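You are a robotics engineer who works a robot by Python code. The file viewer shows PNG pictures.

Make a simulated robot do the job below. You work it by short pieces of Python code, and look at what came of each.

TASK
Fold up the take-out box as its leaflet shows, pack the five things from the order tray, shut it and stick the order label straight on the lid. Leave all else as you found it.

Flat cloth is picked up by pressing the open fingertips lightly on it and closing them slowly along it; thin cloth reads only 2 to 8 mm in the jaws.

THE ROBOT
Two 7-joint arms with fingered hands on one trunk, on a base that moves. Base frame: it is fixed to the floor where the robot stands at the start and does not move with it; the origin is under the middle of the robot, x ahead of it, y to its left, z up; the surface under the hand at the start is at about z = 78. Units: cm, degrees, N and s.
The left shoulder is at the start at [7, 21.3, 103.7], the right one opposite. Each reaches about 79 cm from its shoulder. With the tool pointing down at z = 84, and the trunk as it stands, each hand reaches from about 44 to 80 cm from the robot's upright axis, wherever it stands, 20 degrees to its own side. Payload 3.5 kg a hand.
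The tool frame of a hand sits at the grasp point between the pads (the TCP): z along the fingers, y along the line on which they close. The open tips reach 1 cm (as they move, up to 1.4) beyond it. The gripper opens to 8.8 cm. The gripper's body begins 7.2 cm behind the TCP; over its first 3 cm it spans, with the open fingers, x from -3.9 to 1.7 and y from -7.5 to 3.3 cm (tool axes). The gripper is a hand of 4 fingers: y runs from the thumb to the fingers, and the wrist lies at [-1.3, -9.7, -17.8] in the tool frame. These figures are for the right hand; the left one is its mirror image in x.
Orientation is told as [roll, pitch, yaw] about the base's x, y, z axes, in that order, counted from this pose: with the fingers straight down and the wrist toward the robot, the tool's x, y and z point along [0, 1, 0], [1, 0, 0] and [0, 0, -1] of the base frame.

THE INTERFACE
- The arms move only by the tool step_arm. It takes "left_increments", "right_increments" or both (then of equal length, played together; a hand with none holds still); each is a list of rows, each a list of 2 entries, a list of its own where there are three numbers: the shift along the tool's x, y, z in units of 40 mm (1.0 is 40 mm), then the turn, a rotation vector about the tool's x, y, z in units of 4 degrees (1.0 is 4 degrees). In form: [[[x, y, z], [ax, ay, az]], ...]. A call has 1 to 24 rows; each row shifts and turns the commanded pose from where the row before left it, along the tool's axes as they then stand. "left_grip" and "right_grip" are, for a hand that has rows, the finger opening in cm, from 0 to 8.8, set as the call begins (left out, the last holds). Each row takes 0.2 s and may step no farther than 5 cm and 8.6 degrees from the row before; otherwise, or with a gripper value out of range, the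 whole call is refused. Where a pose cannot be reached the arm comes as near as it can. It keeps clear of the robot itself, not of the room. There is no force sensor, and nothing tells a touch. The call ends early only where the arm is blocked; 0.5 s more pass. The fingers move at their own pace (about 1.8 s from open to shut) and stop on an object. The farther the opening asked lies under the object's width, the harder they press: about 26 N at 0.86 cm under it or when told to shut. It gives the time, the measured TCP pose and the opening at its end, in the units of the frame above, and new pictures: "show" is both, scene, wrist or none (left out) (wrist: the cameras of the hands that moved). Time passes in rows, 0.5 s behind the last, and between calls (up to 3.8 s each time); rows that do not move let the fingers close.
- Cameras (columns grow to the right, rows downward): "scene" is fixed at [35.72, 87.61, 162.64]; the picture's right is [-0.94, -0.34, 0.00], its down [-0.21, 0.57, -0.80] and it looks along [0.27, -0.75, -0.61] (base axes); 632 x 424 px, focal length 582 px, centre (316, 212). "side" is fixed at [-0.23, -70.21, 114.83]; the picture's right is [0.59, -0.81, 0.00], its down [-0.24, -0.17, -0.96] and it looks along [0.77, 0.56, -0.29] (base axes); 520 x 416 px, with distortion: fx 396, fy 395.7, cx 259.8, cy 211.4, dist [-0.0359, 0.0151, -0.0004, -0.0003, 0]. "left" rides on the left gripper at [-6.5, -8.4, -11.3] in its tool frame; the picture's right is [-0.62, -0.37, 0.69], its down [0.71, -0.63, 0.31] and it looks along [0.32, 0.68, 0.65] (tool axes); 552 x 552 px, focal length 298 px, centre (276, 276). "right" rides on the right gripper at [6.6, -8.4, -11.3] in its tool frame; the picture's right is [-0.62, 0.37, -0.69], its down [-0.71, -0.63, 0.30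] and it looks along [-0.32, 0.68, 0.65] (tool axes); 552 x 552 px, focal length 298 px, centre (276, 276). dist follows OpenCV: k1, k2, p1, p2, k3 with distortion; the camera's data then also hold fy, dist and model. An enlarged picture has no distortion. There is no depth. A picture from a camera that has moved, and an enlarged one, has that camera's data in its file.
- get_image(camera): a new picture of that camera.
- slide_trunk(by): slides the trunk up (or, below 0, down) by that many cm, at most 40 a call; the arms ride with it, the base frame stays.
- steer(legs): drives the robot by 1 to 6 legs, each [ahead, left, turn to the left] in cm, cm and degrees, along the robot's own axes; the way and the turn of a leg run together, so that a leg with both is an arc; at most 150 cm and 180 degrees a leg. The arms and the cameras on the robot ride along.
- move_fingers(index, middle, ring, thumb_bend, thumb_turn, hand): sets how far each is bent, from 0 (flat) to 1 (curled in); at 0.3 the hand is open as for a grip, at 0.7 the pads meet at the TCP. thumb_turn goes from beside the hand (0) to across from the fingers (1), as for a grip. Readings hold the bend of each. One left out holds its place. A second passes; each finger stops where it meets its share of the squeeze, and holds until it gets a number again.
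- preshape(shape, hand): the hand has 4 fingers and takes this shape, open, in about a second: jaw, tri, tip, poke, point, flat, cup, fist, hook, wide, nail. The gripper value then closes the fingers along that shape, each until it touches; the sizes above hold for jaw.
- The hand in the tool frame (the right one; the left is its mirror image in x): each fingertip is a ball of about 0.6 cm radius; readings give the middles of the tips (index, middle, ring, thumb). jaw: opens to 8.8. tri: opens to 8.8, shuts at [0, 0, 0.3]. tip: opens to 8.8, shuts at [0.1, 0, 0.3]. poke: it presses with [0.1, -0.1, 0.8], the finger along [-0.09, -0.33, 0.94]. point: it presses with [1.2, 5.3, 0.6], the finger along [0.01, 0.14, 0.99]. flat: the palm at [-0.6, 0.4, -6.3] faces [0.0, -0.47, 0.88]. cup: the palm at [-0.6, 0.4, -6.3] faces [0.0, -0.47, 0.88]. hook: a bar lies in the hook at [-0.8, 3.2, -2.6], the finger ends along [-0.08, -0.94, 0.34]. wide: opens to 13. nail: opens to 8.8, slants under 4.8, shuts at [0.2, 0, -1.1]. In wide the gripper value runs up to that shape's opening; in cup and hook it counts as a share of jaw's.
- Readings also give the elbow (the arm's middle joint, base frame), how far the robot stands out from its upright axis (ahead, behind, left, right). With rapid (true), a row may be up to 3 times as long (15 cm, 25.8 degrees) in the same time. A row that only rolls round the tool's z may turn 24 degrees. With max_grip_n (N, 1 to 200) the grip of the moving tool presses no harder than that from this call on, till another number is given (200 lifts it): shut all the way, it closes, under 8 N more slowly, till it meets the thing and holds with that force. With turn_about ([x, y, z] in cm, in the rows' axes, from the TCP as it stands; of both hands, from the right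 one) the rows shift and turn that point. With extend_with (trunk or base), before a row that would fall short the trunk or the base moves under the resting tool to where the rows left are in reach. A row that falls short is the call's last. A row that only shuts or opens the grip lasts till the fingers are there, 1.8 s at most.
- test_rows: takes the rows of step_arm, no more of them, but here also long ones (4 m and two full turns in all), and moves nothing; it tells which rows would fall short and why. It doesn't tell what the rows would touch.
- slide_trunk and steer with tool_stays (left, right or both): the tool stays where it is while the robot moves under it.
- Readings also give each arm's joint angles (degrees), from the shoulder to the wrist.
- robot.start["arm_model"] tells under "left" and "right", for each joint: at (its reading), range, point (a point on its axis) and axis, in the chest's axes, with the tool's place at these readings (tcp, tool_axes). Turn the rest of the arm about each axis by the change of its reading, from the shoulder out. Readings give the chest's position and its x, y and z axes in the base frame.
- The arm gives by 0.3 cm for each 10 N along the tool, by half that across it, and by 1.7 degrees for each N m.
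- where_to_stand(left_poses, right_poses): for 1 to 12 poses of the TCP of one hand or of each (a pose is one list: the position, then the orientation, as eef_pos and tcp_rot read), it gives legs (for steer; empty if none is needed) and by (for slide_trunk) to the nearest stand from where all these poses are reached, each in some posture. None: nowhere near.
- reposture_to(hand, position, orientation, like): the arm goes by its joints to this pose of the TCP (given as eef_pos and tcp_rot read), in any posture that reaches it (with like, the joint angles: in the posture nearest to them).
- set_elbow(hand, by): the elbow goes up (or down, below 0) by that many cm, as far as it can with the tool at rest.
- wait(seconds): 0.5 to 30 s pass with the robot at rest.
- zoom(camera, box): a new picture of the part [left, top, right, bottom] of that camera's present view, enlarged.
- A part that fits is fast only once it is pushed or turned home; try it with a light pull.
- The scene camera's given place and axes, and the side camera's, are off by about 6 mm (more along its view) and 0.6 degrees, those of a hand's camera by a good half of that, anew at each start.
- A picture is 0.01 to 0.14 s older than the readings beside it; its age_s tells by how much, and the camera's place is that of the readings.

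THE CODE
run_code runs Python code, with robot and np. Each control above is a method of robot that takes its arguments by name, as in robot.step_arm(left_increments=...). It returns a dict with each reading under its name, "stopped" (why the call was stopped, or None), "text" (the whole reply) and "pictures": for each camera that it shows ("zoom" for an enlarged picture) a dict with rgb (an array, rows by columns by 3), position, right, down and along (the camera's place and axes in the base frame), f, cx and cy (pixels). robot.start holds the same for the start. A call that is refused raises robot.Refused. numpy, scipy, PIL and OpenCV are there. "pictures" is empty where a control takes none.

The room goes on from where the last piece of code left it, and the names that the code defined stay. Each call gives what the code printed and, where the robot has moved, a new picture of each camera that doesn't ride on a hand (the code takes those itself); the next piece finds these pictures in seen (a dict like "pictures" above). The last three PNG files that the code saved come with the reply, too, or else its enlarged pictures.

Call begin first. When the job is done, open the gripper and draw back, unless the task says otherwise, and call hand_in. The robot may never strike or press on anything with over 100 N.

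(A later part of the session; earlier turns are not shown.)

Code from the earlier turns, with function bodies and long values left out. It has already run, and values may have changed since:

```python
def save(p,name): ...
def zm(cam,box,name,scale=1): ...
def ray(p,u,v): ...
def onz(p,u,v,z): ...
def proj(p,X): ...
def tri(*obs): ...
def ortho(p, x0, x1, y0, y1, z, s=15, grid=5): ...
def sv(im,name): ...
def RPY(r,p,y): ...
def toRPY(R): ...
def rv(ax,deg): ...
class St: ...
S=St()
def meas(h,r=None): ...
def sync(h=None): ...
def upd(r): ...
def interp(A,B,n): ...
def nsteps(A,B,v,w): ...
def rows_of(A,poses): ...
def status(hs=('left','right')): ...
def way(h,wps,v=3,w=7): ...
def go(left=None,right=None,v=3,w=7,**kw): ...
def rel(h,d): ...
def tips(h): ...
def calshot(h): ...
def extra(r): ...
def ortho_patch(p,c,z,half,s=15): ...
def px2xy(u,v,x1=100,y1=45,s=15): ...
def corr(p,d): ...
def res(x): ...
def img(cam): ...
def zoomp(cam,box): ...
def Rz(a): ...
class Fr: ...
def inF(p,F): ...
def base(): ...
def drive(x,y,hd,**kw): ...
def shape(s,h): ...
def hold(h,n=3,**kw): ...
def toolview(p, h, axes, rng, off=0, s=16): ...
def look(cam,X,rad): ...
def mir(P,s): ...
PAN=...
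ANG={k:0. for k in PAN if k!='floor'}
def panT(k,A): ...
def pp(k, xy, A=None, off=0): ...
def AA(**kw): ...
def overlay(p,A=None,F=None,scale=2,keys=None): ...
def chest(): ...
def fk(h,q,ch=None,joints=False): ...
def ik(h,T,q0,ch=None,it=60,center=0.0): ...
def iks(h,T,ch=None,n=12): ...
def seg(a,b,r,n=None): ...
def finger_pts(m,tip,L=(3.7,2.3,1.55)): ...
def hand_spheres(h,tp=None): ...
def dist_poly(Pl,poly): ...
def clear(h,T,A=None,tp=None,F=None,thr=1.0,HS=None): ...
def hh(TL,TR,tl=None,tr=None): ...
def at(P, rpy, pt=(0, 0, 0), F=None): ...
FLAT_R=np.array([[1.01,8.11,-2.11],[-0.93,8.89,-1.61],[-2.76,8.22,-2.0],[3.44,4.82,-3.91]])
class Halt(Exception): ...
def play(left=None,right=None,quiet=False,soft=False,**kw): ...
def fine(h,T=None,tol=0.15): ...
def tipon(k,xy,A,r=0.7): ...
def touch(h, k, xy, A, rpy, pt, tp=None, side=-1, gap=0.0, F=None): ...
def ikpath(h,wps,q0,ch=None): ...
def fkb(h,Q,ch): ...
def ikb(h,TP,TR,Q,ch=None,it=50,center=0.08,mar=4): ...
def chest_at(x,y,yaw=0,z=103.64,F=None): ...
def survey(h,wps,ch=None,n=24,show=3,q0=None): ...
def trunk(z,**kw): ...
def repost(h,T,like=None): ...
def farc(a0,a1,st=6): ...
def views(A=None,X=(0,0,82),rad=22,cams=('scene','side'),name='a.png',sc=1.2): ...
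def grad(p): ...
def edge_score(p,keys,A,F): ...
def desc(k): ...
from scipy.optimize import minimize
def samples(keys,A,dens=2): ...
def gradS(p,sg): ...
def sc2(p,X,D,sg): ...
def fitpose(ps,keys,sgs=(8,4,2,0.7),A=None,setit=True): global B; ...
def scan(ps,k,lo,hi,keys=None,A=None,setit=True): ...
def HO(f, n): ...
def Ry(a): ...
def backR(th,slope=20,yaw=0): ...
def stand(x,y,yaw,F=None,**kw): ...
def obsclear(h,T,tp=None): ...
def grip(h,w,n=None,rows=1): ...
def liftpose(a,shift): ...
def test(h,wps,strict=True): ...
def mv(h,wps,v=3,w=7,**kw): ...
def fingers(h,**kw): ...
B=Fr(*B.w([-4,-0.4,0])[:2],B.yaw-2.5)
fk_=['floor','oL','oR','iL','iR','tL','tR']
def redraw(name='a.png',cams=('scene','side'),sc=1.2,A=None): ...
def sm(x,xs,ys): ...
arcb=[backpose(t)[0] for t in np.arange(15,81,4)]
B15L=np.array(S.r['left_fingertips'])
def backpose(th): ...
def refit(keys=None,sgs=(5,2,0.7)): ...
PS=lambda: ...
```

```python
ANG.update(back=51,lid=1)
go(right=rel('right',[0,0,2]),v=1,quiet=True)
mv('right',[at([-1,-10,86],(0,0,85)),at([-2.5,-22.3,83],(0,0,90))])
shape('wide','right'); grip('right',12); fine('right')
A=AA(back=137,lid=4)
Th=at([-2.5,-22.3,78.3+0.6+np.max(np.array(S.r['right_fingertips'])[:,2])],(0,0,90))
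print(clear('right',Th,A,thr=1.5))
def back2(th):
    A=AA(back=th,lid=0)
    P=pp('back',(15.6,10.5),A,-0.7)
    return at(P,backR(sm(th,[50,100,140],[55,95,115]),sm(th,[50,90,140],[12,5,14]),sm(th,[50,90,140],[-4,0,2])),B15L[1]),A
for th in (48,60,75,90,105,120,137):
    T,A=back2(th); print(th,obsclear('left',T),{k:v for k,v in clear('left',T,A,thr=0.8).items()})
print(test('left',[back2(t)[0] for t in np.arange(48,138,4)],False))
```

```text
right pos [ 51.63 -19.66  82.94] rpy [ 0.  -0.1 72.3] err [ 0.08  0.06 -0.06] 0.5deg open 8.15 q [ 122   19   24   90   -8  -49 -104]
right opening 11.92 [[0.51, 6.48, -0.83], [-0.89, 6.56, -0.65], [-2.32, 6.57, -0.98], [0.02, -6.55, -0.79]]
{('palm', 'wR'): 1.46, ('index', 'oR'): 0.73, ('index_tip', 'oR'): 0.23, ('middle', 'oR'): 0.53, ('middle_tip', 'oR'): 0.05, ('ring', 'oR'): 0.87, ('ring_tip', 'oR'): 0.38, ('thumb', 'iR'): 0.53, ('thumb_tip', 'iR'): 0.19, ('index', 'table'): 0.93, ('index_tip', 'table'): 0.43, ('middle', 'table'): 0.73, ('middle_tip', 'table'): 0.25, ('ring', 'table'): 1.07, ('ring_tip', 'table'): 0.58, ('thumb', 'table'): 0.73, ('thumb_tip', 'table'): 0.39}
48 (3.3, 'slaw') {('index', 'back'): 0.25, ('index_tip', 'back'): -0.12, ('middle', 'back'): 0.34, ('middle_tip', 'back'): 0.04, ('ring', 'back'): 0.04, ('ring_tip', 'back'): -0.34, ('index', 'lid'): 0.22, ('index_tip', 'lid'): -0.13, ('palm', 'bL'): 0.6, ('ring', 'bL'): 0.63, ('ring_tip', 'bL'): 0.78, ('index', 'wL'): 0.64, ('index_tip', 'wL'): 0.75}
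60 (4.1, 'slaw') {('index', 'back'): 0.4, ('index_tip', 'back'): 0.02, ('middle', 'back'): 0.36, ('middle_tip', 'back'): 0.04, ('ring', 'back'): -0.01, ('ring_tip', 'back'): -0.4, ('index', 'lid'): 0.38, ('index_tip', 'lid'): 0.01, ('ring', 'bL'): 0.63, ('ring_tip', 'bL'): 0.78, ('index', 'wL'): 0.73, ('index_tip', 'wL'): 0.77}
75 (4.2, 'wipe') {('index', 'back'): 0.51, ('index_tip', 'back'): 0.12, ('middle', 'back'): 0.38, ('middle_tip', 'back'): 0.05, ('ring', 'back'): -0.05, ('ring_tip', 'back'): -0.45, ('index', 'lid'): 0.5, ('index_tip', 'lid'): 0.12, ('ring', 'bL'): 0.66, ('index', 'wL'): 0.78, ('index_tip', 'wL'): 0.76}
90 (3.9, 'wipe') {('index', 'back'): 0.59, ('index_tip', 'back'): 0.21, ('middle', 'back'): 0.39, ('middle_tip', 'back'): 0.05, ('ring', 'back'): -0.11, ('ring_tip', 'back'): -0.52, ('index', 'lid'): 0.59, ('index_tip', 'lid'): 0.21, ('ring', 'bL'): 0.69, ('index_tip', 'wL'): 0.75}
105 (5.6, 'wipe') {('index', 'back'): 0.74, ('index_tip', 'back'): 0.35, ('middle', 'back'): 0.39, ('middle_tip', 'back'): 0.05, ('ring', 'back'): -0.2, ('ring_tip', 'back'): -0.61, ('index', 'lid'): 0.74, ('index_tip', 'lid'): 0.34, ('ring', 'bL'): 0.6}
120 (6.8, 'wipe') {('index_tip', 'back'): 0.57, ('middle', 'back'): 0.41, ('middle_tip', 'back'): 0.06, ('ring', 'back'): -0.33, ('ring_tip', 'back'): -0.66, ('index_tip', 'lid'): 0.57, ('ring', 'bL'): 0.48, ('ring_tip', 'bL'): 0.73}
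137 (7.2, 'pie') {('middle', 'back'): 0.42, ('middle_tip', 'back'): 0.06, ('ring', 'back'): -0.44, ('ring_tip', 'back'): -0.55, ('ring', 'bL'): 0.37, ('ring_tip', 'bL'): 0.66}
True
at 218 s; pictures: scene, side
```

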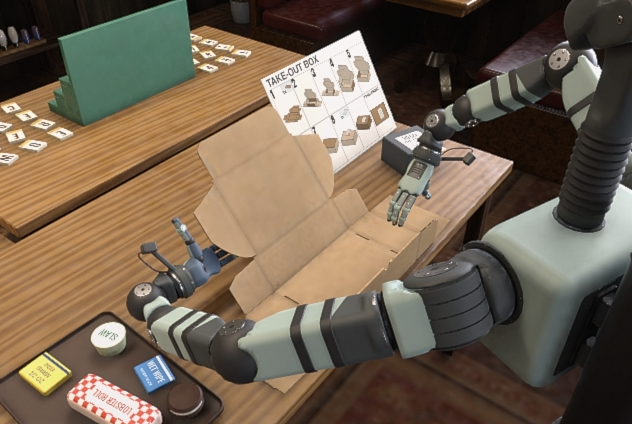

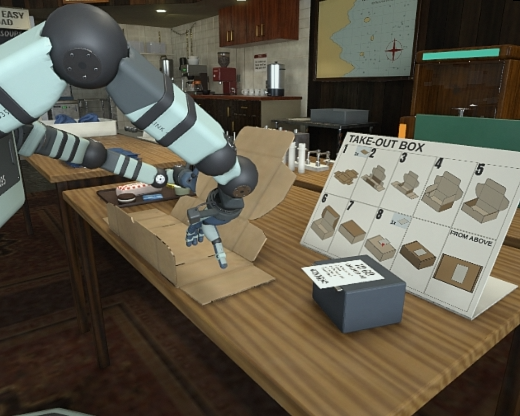

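```python
fingers('left',index=0.14,middle=0.16,ring=0.1)
B15L=np.array(S.r['left_fingertips'])
def back2(th):
    A=AA(back=th,lid=0)
    return touch('left','back',(16.2,10.5),A,backR(sm(th,[50,100,140],[53,98,128]),sm(th,[50,90,140],[12,5,14]),sm(th,[50,90,140],[-4,0,2])),B15L[1]),A
for th in (48,90,137):
    T,A=back2(th); print(th,obsclear('left',T),{k:v for k,v in clear('left',T,A,thr=0.3).items()})
mv('right',[(Th[0]+[0,0,1],Th[1])]); mv('right',[(Th[0]-[0,0,0.7],Th[1])],v=0.6); print(S.r['right_fingertips'])
mv('left',[back2(46)[0]],v=1.5)
mv('left',[back2(t)[0] for t in np.arange(50,103,4)],v=1.5); status(['right'])
ANG.update(back=98,lid=0)
views(None,(2,3,90),26,sc=1.2)
refit(sgs=(10,5,2,.7)); scan(PS(),'back',70,115); redraw()
```

```text
left [0.14, 0.16, 0.09, 0.0, 0.0] [[-0.77, 6.74, -0.77], [0.87, 6.99, -0.23], [2.6, 7.32, -1.01], [-9.0, -3.92, -7.62]]
48 (3.3, 'slaw') {('middle_tip', 'back'): 0.0, ('index_tip', 'lid'): 0.09}
90 (4.7, 'wipe') {('middle_tip', 'back'): 0.0}
137 (8.2, 'pie') {('middle_tip', 'back'): -0.0}
right pos [ 51.49 -19.5   79.23] rpy [ 0.  -0.2 72.8] err [-0.06  0.22 -0.02] 0.2deg open 11.88 q [ 117   18   22   88   -9  -46 -106]
right pos [ 51.52 -19.69  78.01] rpy [-0.2 -0.6 72.8] err [-0.03  0.03  0.46] 0.6deg open 11.98 q [ 115   18   22   86  -10  -46 -107]
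[[0.51, 6.48, -0.83], [-0.9, 6.78, -0.81], [-2.32, 6.57, -0.98], [-0.02, -6.65, -0.84]]
left pos [76.37 11.94 87.5 ] rpy [-114.4   31.4  -77.2] err [-0.03 -0.06  0.3 ] 0.5deg open 13.61 q [ 58  57  91  52 -32 -91  40]
left pos [68.52 14.79 86.51] rpy [-78.3   0.5 -70.1] err [-0.26 -0.11  0.41] 0.5deg open 13.62 q [ 97  62  22  76 -71 -64   9]
right pos [ 51.52 -19.59  78.06] rpy [-0.3 -0.9 72.8] err [-0.03  0.13  0.51] 0.9deg open 12.0 q [ 115   18   22   86  -10  -46 -107]
pose shift [-2.24  0.44] yaw 7.01 -> [58.51  1.94] -10.16 score 378
back = 79.5 score 312 (next 195 at 85, median 166)
at 227 s; pictures: scene, side, a.png
```

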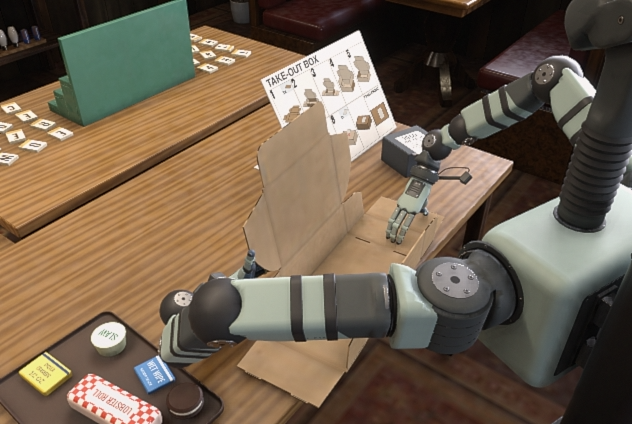

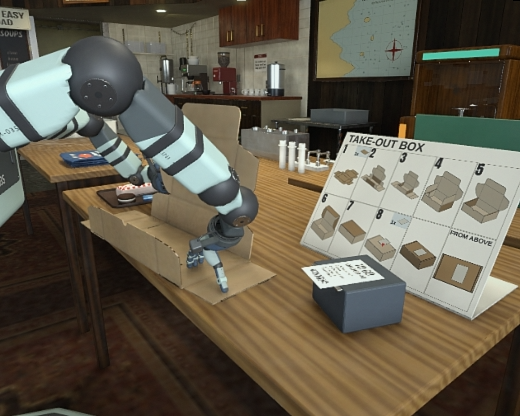

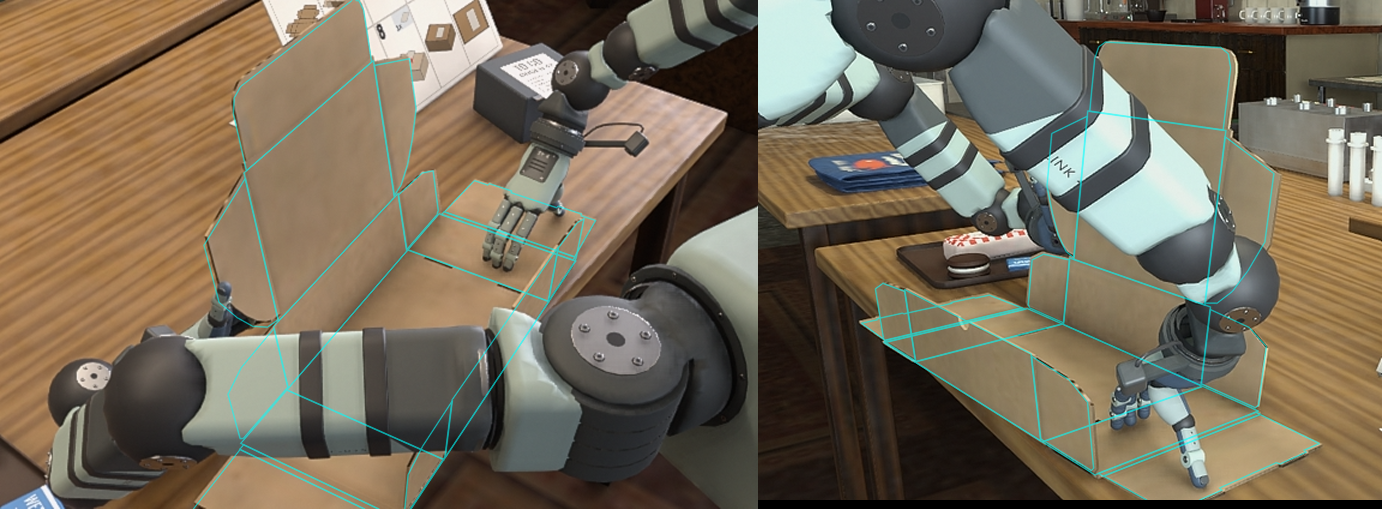

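```python
Bnow=B; Bt=Fr(61.0,0.7,-17.0)
B=Bt; TLw=back2(44)[0]; print(obsclear('left',TLw)); seq=[back2(t)[0] for t in np.arange(96,43,-4)]; B=Bnow
mv('left',seq,v=2)
ANG.update(back=50)
go(right=rel('right',[0,0,3]),v=1,quiet=True)
mv('right',[at([-3,-22,93],(0,0,85))]); shape('flat','right')
FR=(0,-22,50)
w=[at([-8,-5,95],(0,-10,60),FLAT_R[2]),at([-13,7,90],FR,FLAT_R[2]),at([-13,8,79.6],FR,FLAT_R[2])]
for T in w: print(clear('right',T,thr=1.5))
mv('right',w); fine('right')
views(None,(2,3,88),26,sc=1.2)
refit(sgs=(10,5,2,.7)); scan(PS(),'back',40,75); redraw()
```

```text
(2.9, 'slaw')
left pos [76.9  11.89 87.36] rpy [-113.9   31.5  -76.8] err [0.   0.01 0.25] 0.2deg open 13.4 q [ 57  56  92  50 -33 -92  41]
right pos [ 51.49 -19.24  93.27] rpy [-0.1  0.2 74.5] err [-0.19 -0.05  0.27] 0.4deg open 12.09 q [135  21  27  90  -6 -60 -98]
{}
{}
{}
right hand would fall short: row 2, 3 (row 2: joint 4 at its end (1 is at the shoulder); short by 13.0 cm and 13.0 degrees; another posture of the arm reaches the last pose; with extend_with the robot looks for a place from which the rows are in reach)
Traceback (most recent call last):
  File "code44", line 11, in <module>
    mv('right',w); fine('right')
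    ~~^^^^^^^^^^^
  File "code36", line 12, in mv
    test(h,wps); return play(**{h:way(h,wps,v,w)},**kw)
    ~~~~^^^^^^^
  File "code36", line 9, in test
    if strict: raise Halt('out of reach')
               ^^^^^^^^^^^^^^^^^^^^^^^^^^
Halt: out of reach
at 235 s; pictures: scene, side
```

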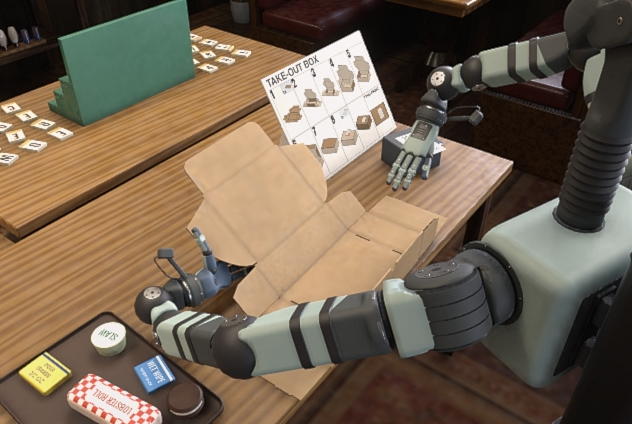

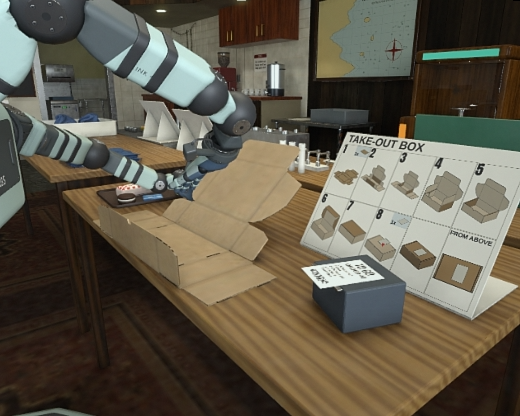

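```python
print(B.l(np.r_[base()[:2],0]),base()[2]-B.yaw)
FR=(0,-20,70)
w=[at([-8,2,94],(0,-10,80),FLAT_R[2]),at([-11.3,7.5,89],(0,-15,80),FLAT_R[2]),at([-11.5,8,79.6],FR,FLAT_R[2])]
for T in w: print(clear('right',T,thr=1.5))
Ts=touch('right','front',(-10.5,8),ANG,FR,FLAT_R[2]); print(B.l(Ts[0]+Ts[1]@FLAT_R[2]),clear('right',Ts,AA(back=137),thr=1.5))
print(test('right',w,False)); survey('right',w,q0=S.r['right_joint angles']);
```

```text
[-40.93   8.74   0.  ] -27.44286100020907
{}
{}
{}
[-9.74  8.   79.58] {('ring', 'floor'): 1.23, ('ring_tip', 'floor'): 0.86, ('middle_tip', 'front'): 1.42, ('ring', 'front'): 0.12, ('ring_tip', 'front'): 0.01}
True
err 0.0 marg 11 [132  29  46 126   3 -26 -90] [  96   23   39  130  -12   11 -112] elbow [-31. -34. 123.] [-24. -35. 107.]
at 235 s; pictures: scene, side
```

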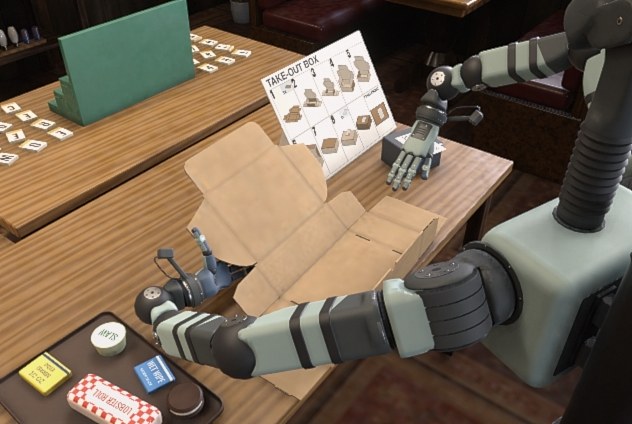

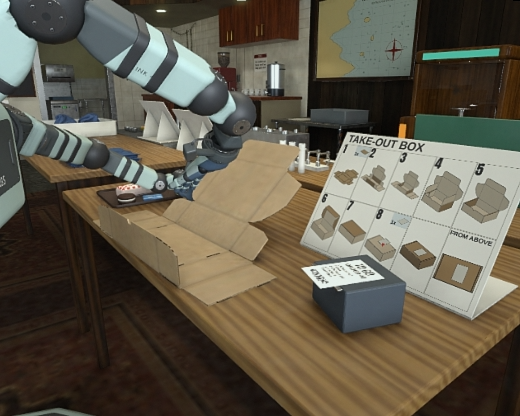

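```python
mv('right',w[:2]); mv('right',w[2:],v=2); fine('right')
views(None,(2,3,88),26,sc=1.2); refit(sgs=(10,5,2,.7))
Ts=touch('right','front',(-10.5,9),ANG,FR,FLAT_R[2])
mv('right',[Ts],v=1); mv('right',[(Ts[0]+Bt.R@[2.8,0,0],Ts[1])],v=0.7)
B=Fr(*B.w([2.2,0,0])[:2],B.yaw-3)
views(None,(2,3,88),26,sc=1.2)
refit(sgs=(10,5,2,.7)); scan(PS(),'back',40,75); scan(PS(),'front',70,110); redraw(); print(B.l(tips('right')),B.l(tips('left')))
```

```text
right pos [43.52  5.44 85.03] rpy [  0.1 -15.   69.7] err [-0.04  0.14  0.09] 0.2deg open 8.08 q [124  19  39 134 -11  -6 -94]
right pos [42.56  7.06 75.03] rpy [  0.  -20.3  59.6] err [-0.12 -0.08  0.12] 0.4deg open 8.08 q [ 100   18   32  131  -21   12 -111]
pose shift [ 1.03 -0.68] yaw -3.45 -> [59.41  1.09] -13.60 score 489
right pos [46.03  8.   74.81] rpy [  0.3 -19.6  56.5] err [ 0.16  0.21 -0.08] 0.5deg open 8.08 q [  99   14   36  126  -19   14 -104]
right pos [48.65  7.03 74.87] rpy [  0.2 -19.6  56.6] err [ 0.1   0.06 -0.02] 0.5deg open 8.08 q [ 100   12   37  120  -18    9 -100]
pose shift [-0.19  0.02] yaw 0.79 -> [61.37  0.64] -15.81 score 497
back = 49.0 score 544 (next 323 at 54.5, median 259)
front = 89.5 score 143 (next 115 at 70, median 92)
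[[-12.84   9.54  79.44]
 [-10.73   9.89  79.36]
 [ -9.32   8.69  79.57]
 [-16.25   6.77  80.19]] [[15.55 10.15 84.05]
 [14.28  9.97 82.84]
 [13.99 10.61 81.04]
 [20.69 20.56 93.54]]
at 242 s; pictures: scene, side, a.png
```

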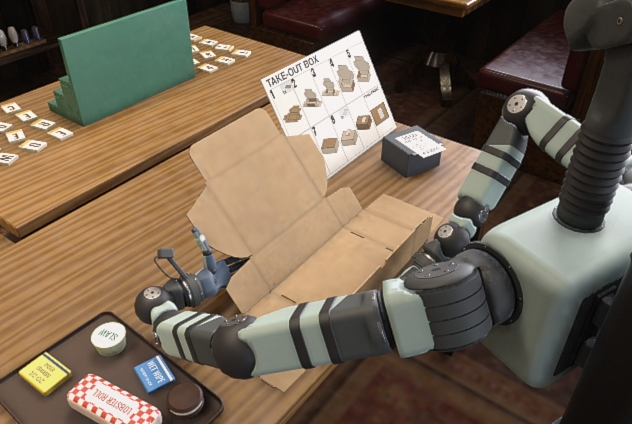

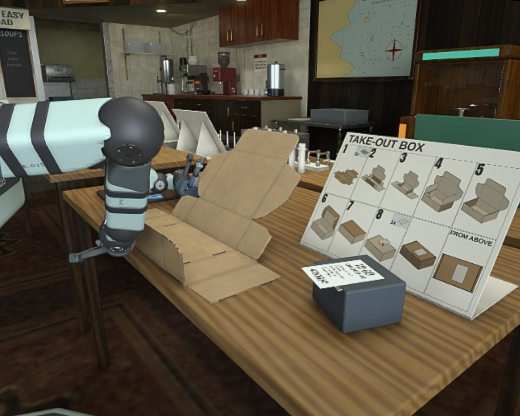

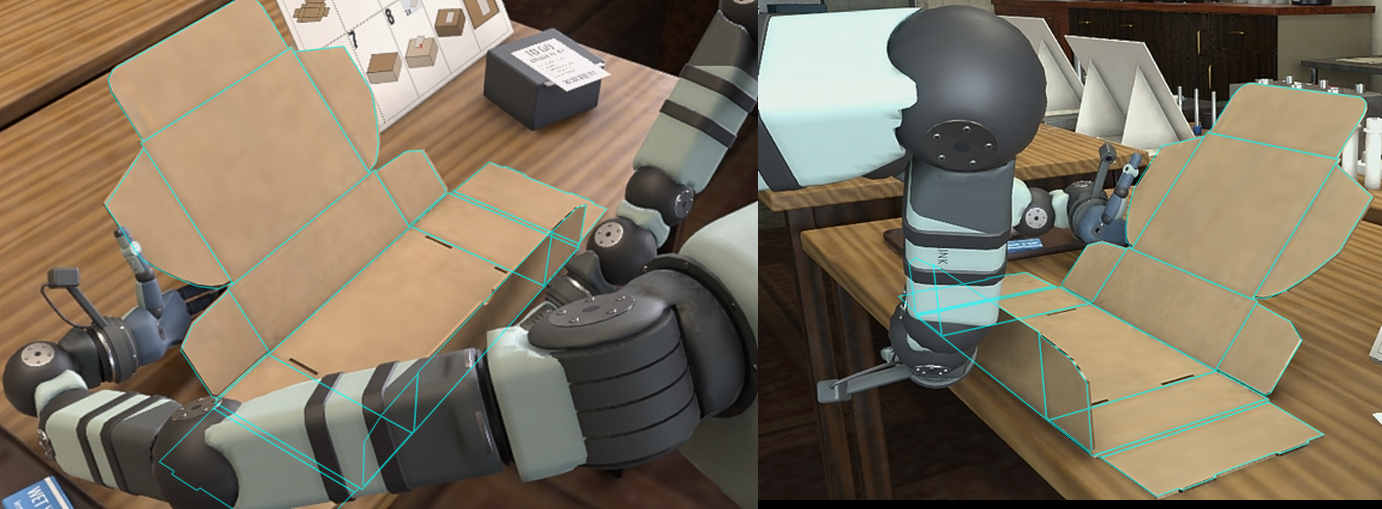

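```python
def back2(th):
    A=AA(back=th,lid=0)
    return touch('left','back',(sm(th,[50,100],[16.4,15.9]),9.8),A,backR(sm(th,[50,100,140],[53,98,128]),sm(th,[50,90,140],[12,5,14]),sm(th,[50,90,140],[-4,0,2])),B15L[1]),A
mv('left',[back2(t)[0] for t in np.arange(48,103,4)],v=1.5); status(['right'])
ANG.update(back=96,lid=0)
views(None,(2,3,90),26,sc=1.2)
refit(sgs=(10,5,2,.7)); scan(PS(),'back',70,115); redraw(); print(B.l(tips('right')),B.l(tips('left')))
```

```text
left pos [69.24 13.86 85.95] rpy [-79.6   0.6 -68.6] err [-0.21 -0.25  0.03] 0.4deg open 13.59 q [ 92  62  29  74 -68 -64  10]
right pos [48.63  7.04 74.82] rpy [  0.  -19.7  56.8] err [ 0.08  0.07 -0.07] 0.5deg open 8.08 q [ 100   12   37  120  -18    9 -100]
pose shift [-0.09 -0.42] yaw -1.50 -> [61.17  0.26] -17.31 score 388
back = 96.5 score 347 (next 174 at 91, median 142)
[[-13.05   9.63  79.4 ]
 [-10.96  10.04  79.33]
 [ -9.47   8.71  79.45]
 [-16.39   6.76  80.13]] [[ 8.33 10.52 86.65]
 [ 8.46 10.06 85.5 ]
 [ 9.36 10.6  83.5 ]
 [ 5.92 21.97 96.11]]
at 246 s; pictures: scene, side, a.png
```

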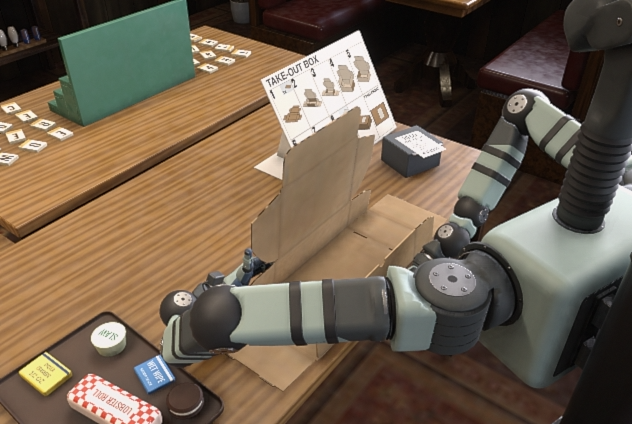

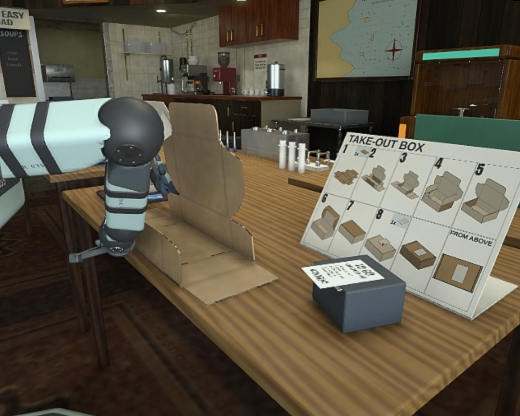

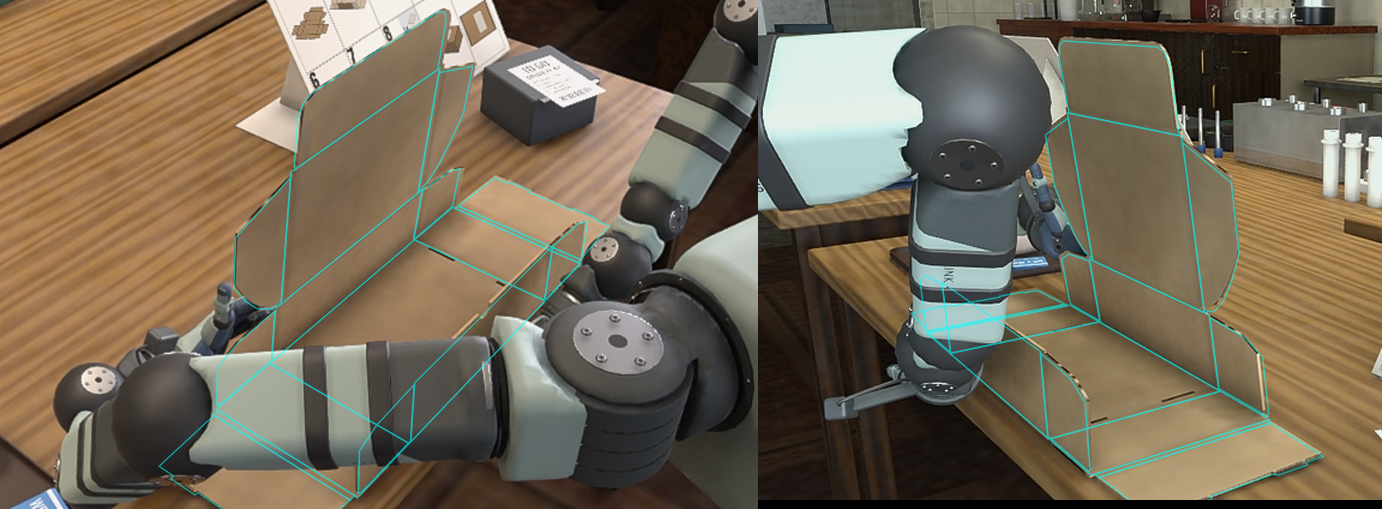

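```python
mv('left',[back2(t)[0] for t in np.arange(104,137,4)],v=1.5); status(['right'])
ANG.update(back=130,lid=0)
views(None,(0,3,88),26,sc=1.2)
refit(sgs=(10,5,2,.7)); scan(PS(),'back',110,150); redraw()
mv('left',[back2(t)[0] for t in np.arange(132,70,-4)],v=1.5)
ANG.update(back=88,lid=0)
views(None,(2,3,90),26,sc=1.2)
refit(sgs=(10,5,2,.7)); scan(PS(),'back',70,110); scan(PS(),'front',70,110); redraw('b.png')
```

```text
left pos [65.69 14.73 83.37] rpy [-53.9  -9.  -75.3] err [-0.2  -0.17  0.61] 0.6deg open 13.6 q [120  47 -15  95 -67 -44 -31]
right pos [48.5   7.12 74.96] rpy [ -0.1 -19.9  56.8] err [-0.05  0.15  0.07] 0.4deg open 8.08 q [ 100   12   37  120  -18   10 -101]
pose shift [-0.41 -0.12] yaw -1.16 -> [60.74  0.28] -18.47 score 398
back = 127.5 score 359 (next 348 at 140.5, median 285)
left pos [72.69 11.92 87.82] rpy [-99.4  17.  -73.7] err [-0.32 -0.09  0.15] 0.4deg open 13.59 q [ 63  60  79  61 -49 -85  32]
pose shift [0.3 0.1] yaw -0.57 -> [61.06  0.28] -19.04 score 395
back = 90.5 score 449 (next 209 at 96, median 144)
front = 92.0 score 123 (next 87 at 73, median 67)
at 254 s; pictures: scene, side, a.png, b.png
```

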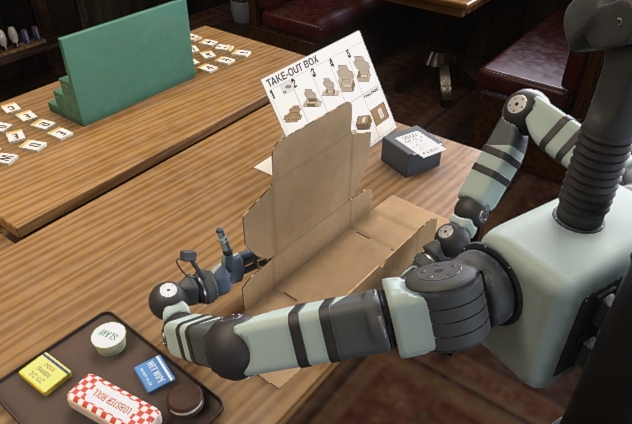

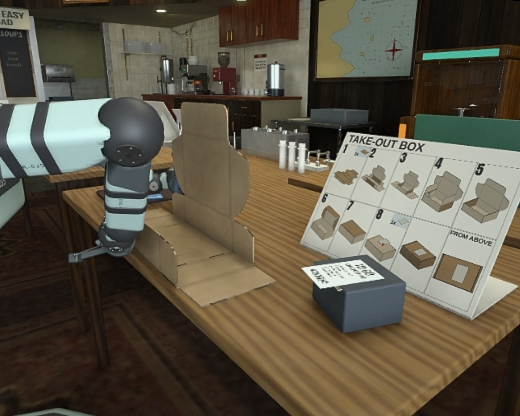

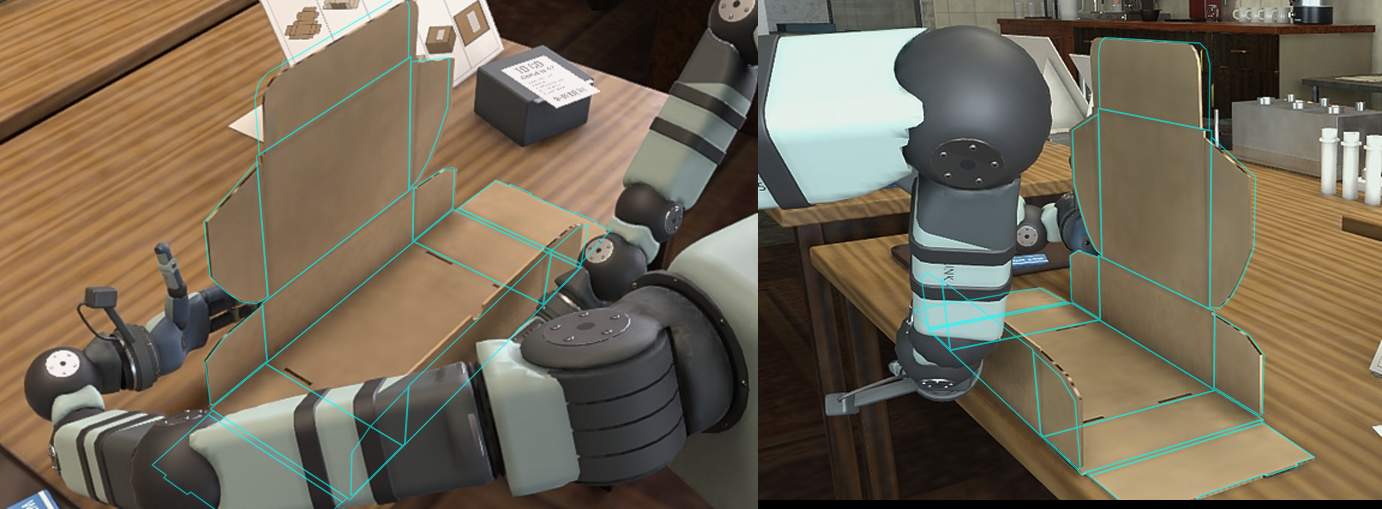

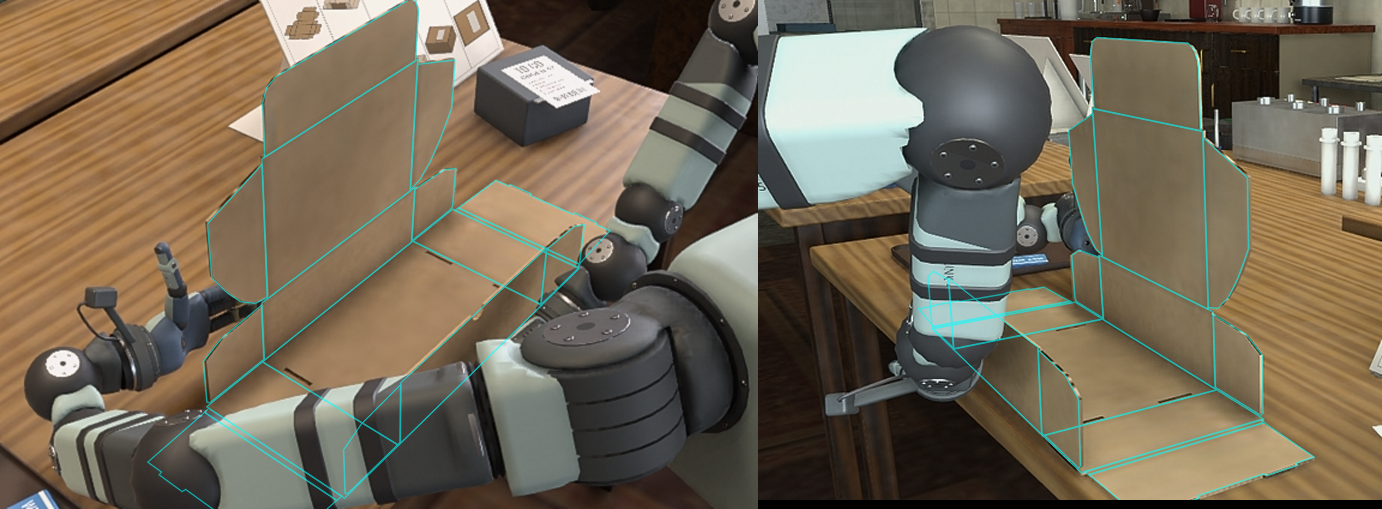

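```python
T=S.cmd['left']
mv('left',[(T[0]+B.R@[1.5,0,0],T[1]),(T[0]+B.R@[1.5,15,5],T[1]),(T[0]+B.R@[-6,17,12],T[1])])
mv('right',[rel('right',B.R@[-1.2,0,0])]); mv('right',[at([-11.3,5,89],(0,-15,80),FLAT_R[2]),at([-6,-4,95],(0,-5,80),FLAT_R[2])])
T=at([0,26,92],(0,0,-85)); print(test('left',[T],False))
mv('left',[T])
stand(-46,0,0,tool_stays='both'); status()
shape('point','left'); fingers('left',index=0); shape('jaw','right')
views(None,(0,0,88),26,sc=1.2)
ALLK=list(PAN)
refit(ALLK,sgs=(5,2,.7)); scan(PS(),'back',70,110,keys=['back','bL','bR']); scan(PS(),'lid',-15,15); scan(PS(),'front',70,110); refit(ALLK,sgs=(2,.7)); redraw()
```

```text
left pos [ 72.69  29.61 100.23] rpy [-99.3  17.2 -73.6] err [-0.19 -0.43  0.56] 0.4deg open 13.59 q [  49   90  115   74  -10 -104   12]
right pos [47.56  7.5  74.79] rpy [ -0.1 -19.7  56.3] err [ 0.15  0.14 -0.1 ] 0.3deg open 8.08 q [ 100   13   36  123  -19   12 -102]
right pos [48.15 -7.07 92.38] rpy [ 0. -5. 61.] err [0.37 0.14 0.09] 0.0deg open 8.08 q [141  26  35 120  -2 -30 -83]
True
left pos [69.3  24.87 92.37] rpy [   0.1    0.1 -103.8] err [-0.24  0.01  0.37] 0.3deg open 13.59 q [150  15 -58 116 -68 -38 -83]
base [ 17.61  15.49 -19.4 ] None []
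left pos [69.21 24.82 92.37] rpy [  -0.5    0.2 -103.8] err [0. 0. 0.] 0.0deg open 13.59 q [140  11 -31  95 -67 -41 -68]
right pos [48.06 -7.04 92.4 ] rpy [ 0.  -4.8 61. ] err [0. 0. 0.] 0.0deg open 8.08 q [155  43  22 134   7 -22 -82]
left [0.0, 1.0, 1.0, 0.99, 0.87] [[-1.03, 8.06, -1.97], [0.77, -0.63, -4.79], [2.09, -0.79, -5.28], [-1.44, 2.54, -2.37]]
pose shift [-0.03 -0.13] yaw -0.02 -> [60.98  0.16] -19.05 score 987
back = 93.0 score 149 (next 118 at 87.5, median 80)
lid = -4.0 score 221 (next 150 at -10.5, median 120)
front = 91.5 score 201 (next 132 at 97, median 103)
pose shift [0.01 0.  ] yaw -0.02 -> [60.99  0.17] -19.07 score 1005
at 277 s; pictures: scene, side, a.png
```

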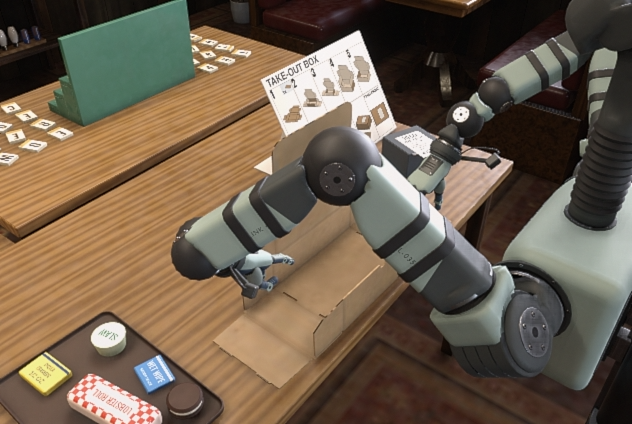

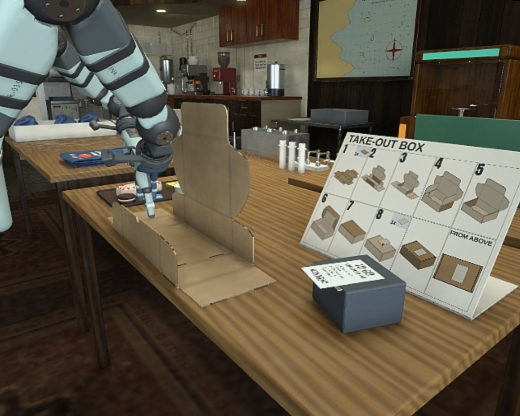

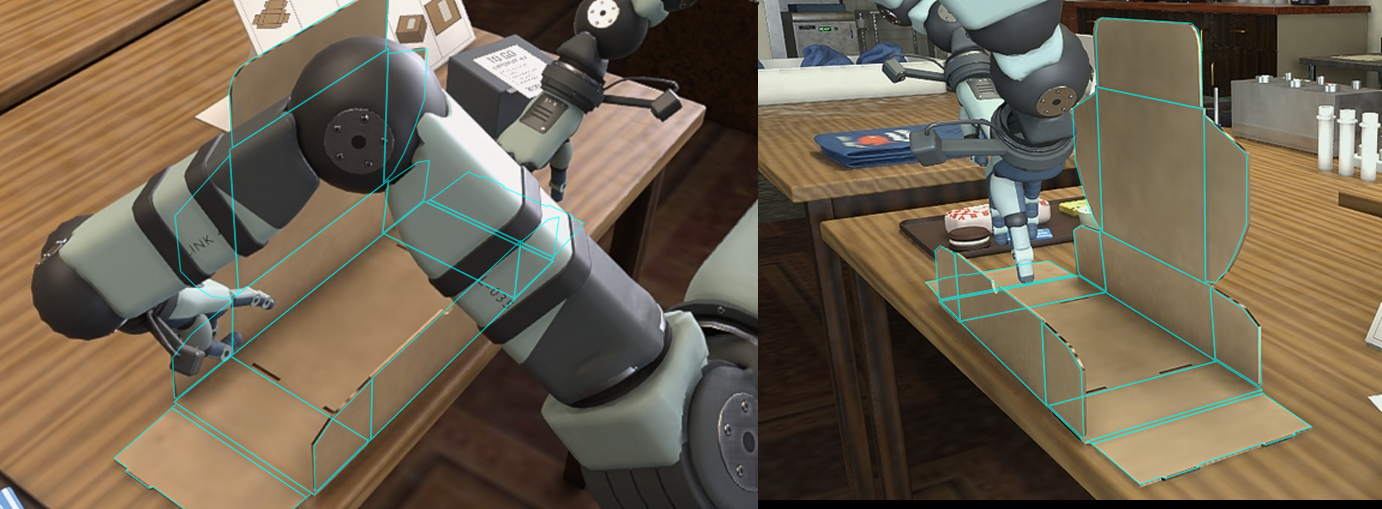

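```python
ANG.update(back=91.5,lid=-2,front=91)
IDXL=np.array(S.r['left_fingertips'])[0]
def flappose(h,k,ph,idx,r=6.6,z=4.6,pitch=0):
    s=1 if k[1]=='L' else -1; A=AA(**{k:ph}); x=(9.05+z)*(1 if k[0]=='b' else -1)
    yaw=-s*(sm(ph,[0,70,130],[94,88,75]) if k[0]=='b' else sm(ph,[0,70,130],[78,88,98]))
    return touch(h,k,(x,s*(13.1+r)),A,(0,pitch,yaw),idx),A
Th=at([0.5,-3,78.55],(0,0,72))
for k in ('bL','fL'):
  for ph in (-12,0,45,90,130):
    T,A=flappose('left',k,ph,IDXL); print(k,ph,B.l(T[0]+T[1]@IDXL),obsclear('left',T),clear('left',T,A,thr=1),hh(T,Th))
  print(test('left',[flappose('left',k,ph,IDXL)[0] for ph in range(-12,131,10)],False))
print({k:v for k,v in clear('right',Th,AA(bL=130,fL=130),thr=2).items() if k[1] not in('floor','table')})
```

```text
bL -12 [11.08 19.39 82.8 ] (8.7, 'wipe') {('index', 'bL'): 0.0, ('index_tip', 'bL'): 0.1} 18.0
bL 0 [ 9.63 19.7  82.77] (8.2, 'wipe') {('index', 'bL'): 0.03, ('index_tip', 'bL'): 0.0} 17.8
bL 45 [ 4.76 18.26 82.64] (9.8, 'wipe') {('index', 'bL'): 0.13, ('index_tip', 'bL'): 0.0} 15.2
bL 90 [ 2.33 13.8  82.58] (13.3, 'pie') {('index', 'bL'): 0.16, ('index_tip', 'bL'): 0.0} 10.6
bL 130 [ 3.43  9.39 82.6 ] (16.7, 'pie') {('index', 'bL'): 0.13, ('index_tip', 'bL'): 0.0} 6.3
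True
fL -12 [-11.17  19.38  82.79] (14.1, 'pie') {('index', 'fL'): 0.0, ('index_tip', 'fL'): 0.15} 20.3
fL 0 [-9.72 19.7  82.76] (13.1, 'pie') {('index', 'fL'): 0.03, ('index_tip', 'fL'): 0.05} 19.7
fL 45 [-4.8  18.26 82.68] (10.8, 'pie') {('index', 'fL'): 0.11, ('index_tip', 'fL'): 0.0} 16.2
fL 90 [-2.37 13.8  82.63] (13.5, 'pie') {('index', 'fL'): 0.16, ('index_tip', 'fL'): 0.0} 11.2
fL 130 [-3.46  9.39 82.65] (16.9, 'pie') {('index', 'fL'): 0.14, ('index_tip', 'fL'): 0.0} 7.7
True
{('cam', 'front'): 1.79}
at 280 s; pictures: scene, side
```

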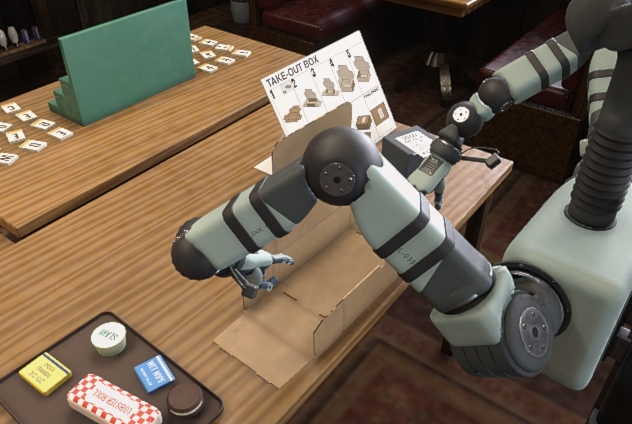

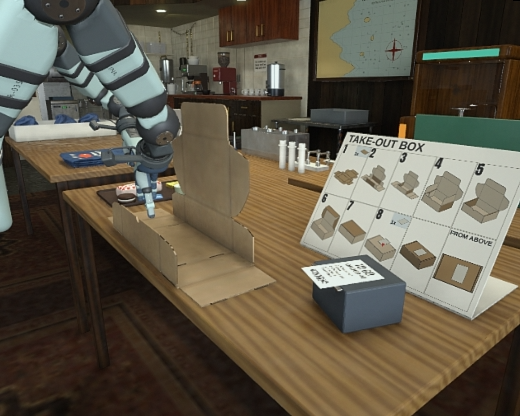

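```python
def press(h,P,rpy,depth=0.55):
    zt=78.3+0.6+np.max(np.array(S.r[h+'_fingertips'])@RPY(*rpy)[2]*-1)
    mv(h,[at([P[0],P[1],zt+1.5],rpy)],v=2,quiet=True); fine(h); mv(h,[at([P[0],P[1],zt-depth],rpy)],v=0.7)
mv('right',[at([0.5,-3,91],(0,0,72))]); press('right',(0.5,-3),(0,0,72))
T0=flappose('left','bL',-12,IDXL)[0]
mv('left',[(T0[0]+B.R@[-4,7,6],T0[1]),(T0[0]+B.R@[0,5,0],T0[1])]); fine('left'); mv('left',[T0],v=1.5)
mv('left',[flappose('left','bL',ph,IDXL)[0] for ph in np.arange(-4,131,6.7)],v=1.5)
ANG['bL']=126
views(None,(2,8,83),16,cams=('scene','side','left'),sc=0.9); refit(ALLK); scan(PS()+[S.p_left],'bL',100,145); redraw(cams=('scene','side','left'),sc=.9)
mv('left',[flappose('left','bL',ph,IDXL)[0] for ph in np.arange(125,60,-8)],v=1.5)
views(None,(2,8,83),16,cams=('scene','side','left'),sc=0.9,name='b.png'); refit(ALLK); scan(PS()+[S.p_left],'bL',60,120); redraw('b.png',cams=('scene','side','left'),sc=.9)
```

```text
right pos [60.54 -2.67 90.92] rpy [ 0.   0.  52.9] err [ 0.06  0.16 -0.08] 0.0deg open 8.09 q [138  21  35 110   5 -19 -64]
right pos [60.86 -2.75 79.02] rpy [-0.4 -1.  52.9] err [0.38 0.08 0.38] 1.1deg open 8.05 q [120  18  32 107   0  -6 -74]
left pos [83.65 26.76 80.68] rpy [  -0.3    0.  -113.3] err [ 0.11  0.1  -0.02] 0.4deg open 4.02 q [ 89  30  31  21 -33 -88 -86]
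left pos [81.93 22.04 80.65] rpy [   0.4    0.1 -112.7] err [ 0.02  0.1  -0.05] 0.6deg open 4.02 q [ 95  27  18  33 -49 -74 -70]
left pos [68.91 15.92 80.17] rpy [  0.1  -0.1 -93.9] err [ 0.03 -0.02 -0.33] 0.2deg open 3.66 q [124   0 -23  98 -59 -14 -65]
pose shift [0.08 0.04] yaw 0.20 -> [61.08  0.17] -18.87 score 513
bL = 144.0 score 29 (next 26 at 135.5, median 14)
left pos [73.5  22.55 80.43] rpy [   0.2   -0.2 -107.3] err [ 0.22  0.08 -0.08] 0.4deg open 4.02 q [116  13 -25  76 -67 -33 -70]
pose shift [0.01 0.08] yaw -0.01 -> [61.11  0.25] -18.88 score 501
bL = 92.0 score 24 (next 20 at 97.5, median 17)
at 304 s; pictures: scene, side, a.png, b.png
```

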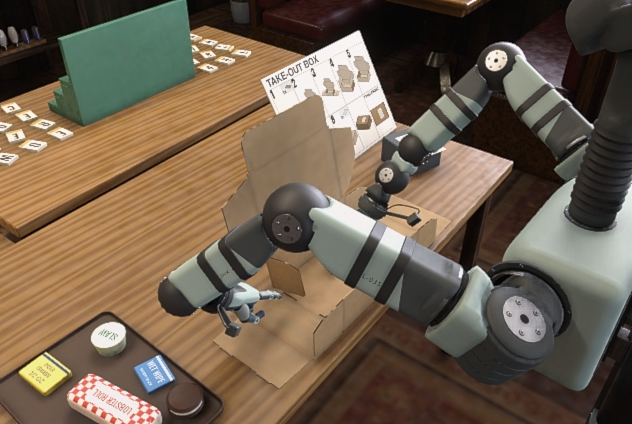

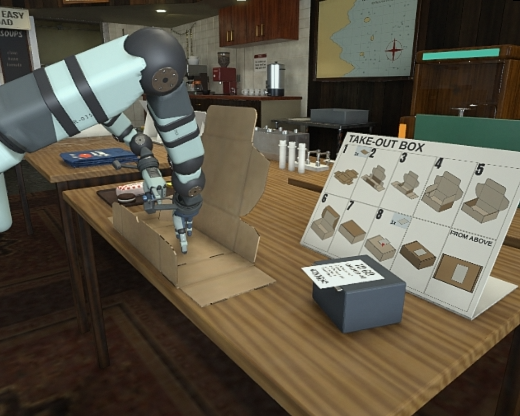

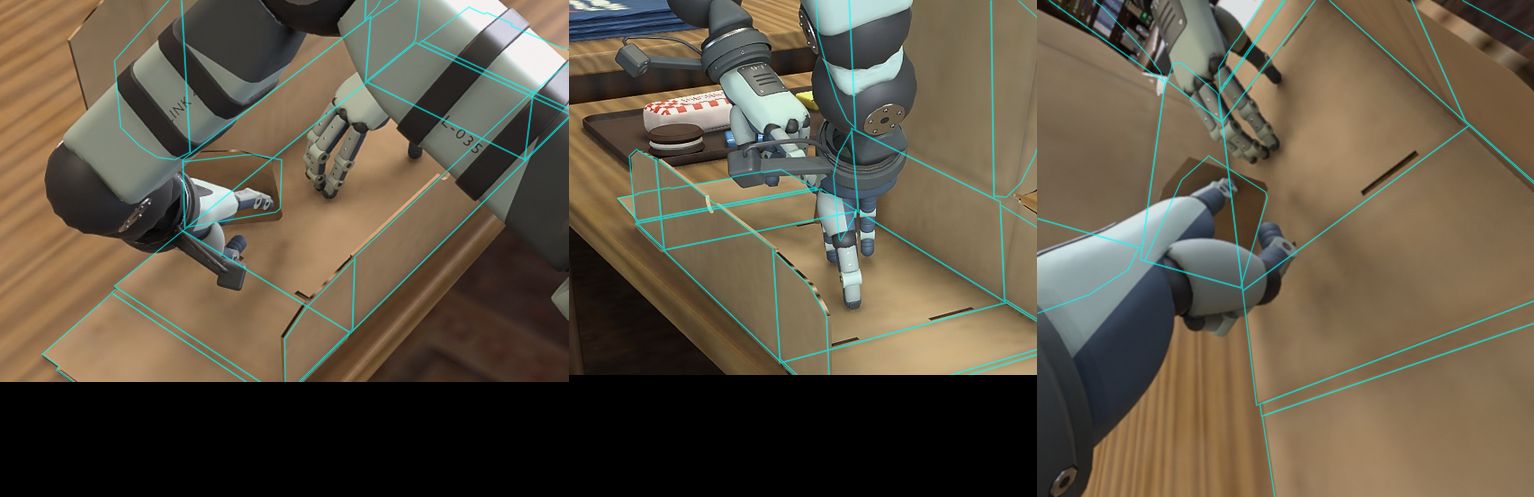

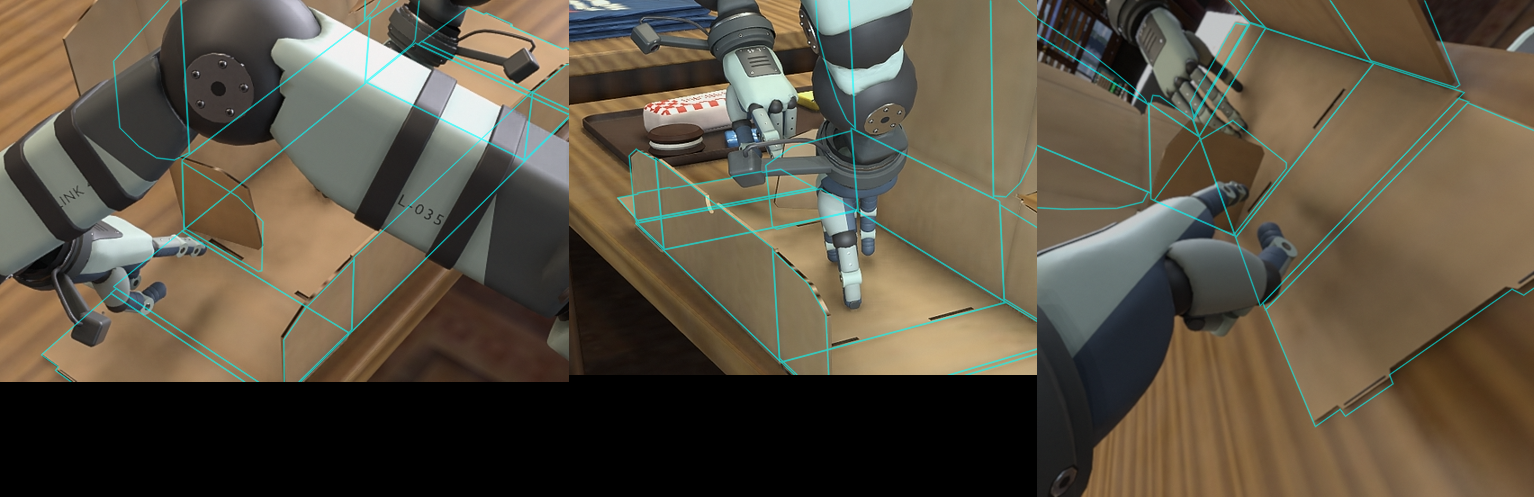

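```python
def fitang(ps,ks,keys=None,sgs=(6,3,1.5,0.7),A=None):
    A=A or ANG; keys=keys or sorted(set(sum([desc(k) for k in ks],[]))); x=np.array([A[k] for k in ks],float)
    def f(x,sg):
        X,D=samples(keys,{**A,**dict(zip(ks,x))}); return -sum(sc2(p,B.w(X),D@B.R.T,sg) for p in ps)
    for sg in sgs:
        x=minimize(f,x,args=(sg,),method='Nelder-Mead',options=dict(initial_simplex=np.vstack([x,x+np.eye(len(x))*max(1,sg)]),xatol=.2,fatol=.05,maxfev=60*len(x))).x
    A.update(zip(ks,[round(float(v),1) for v in x])); print({k:A[k] for k in ks},'score %.0f'%-f(x,0.7))
T=S.cmd['left']; mv('left',[(T[0]+B.R@[-2,6,5],T[1])])
views(None,(2,3,90),24,cams=('scene','side','left'),sc=0.9)
ANG['lid']=-1; scan(PS(),'back',60,100,keys=['back','bR','lid','tuck','wL','wR']); fitang(PS(),['back','lid'],keys=['back','bR','lid','tuck','wL','wR'],sgs=(1.5,.7))
scan([S.p_scene,S.p_left],'bL',70,120); redraw(cams=('scene','side','left'),sc=.9)
```

```text
left pos [73.33 28.96 85.55] rpy [   0.3   -0.2 -107.4] err [0.01 0.17 0.04] 0.4deg open 4.02 q [125  21 -29  78 -70 -43 -71]
back = 77.5 score 292 (next 110 at 72, median 88)
{'back': 76.9, 'lid': -0.4} score 296
bL = 96.0 score 46 (next 26 at 101.5, median 21)
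at 308 s; pictures: scene, side, a.png
```

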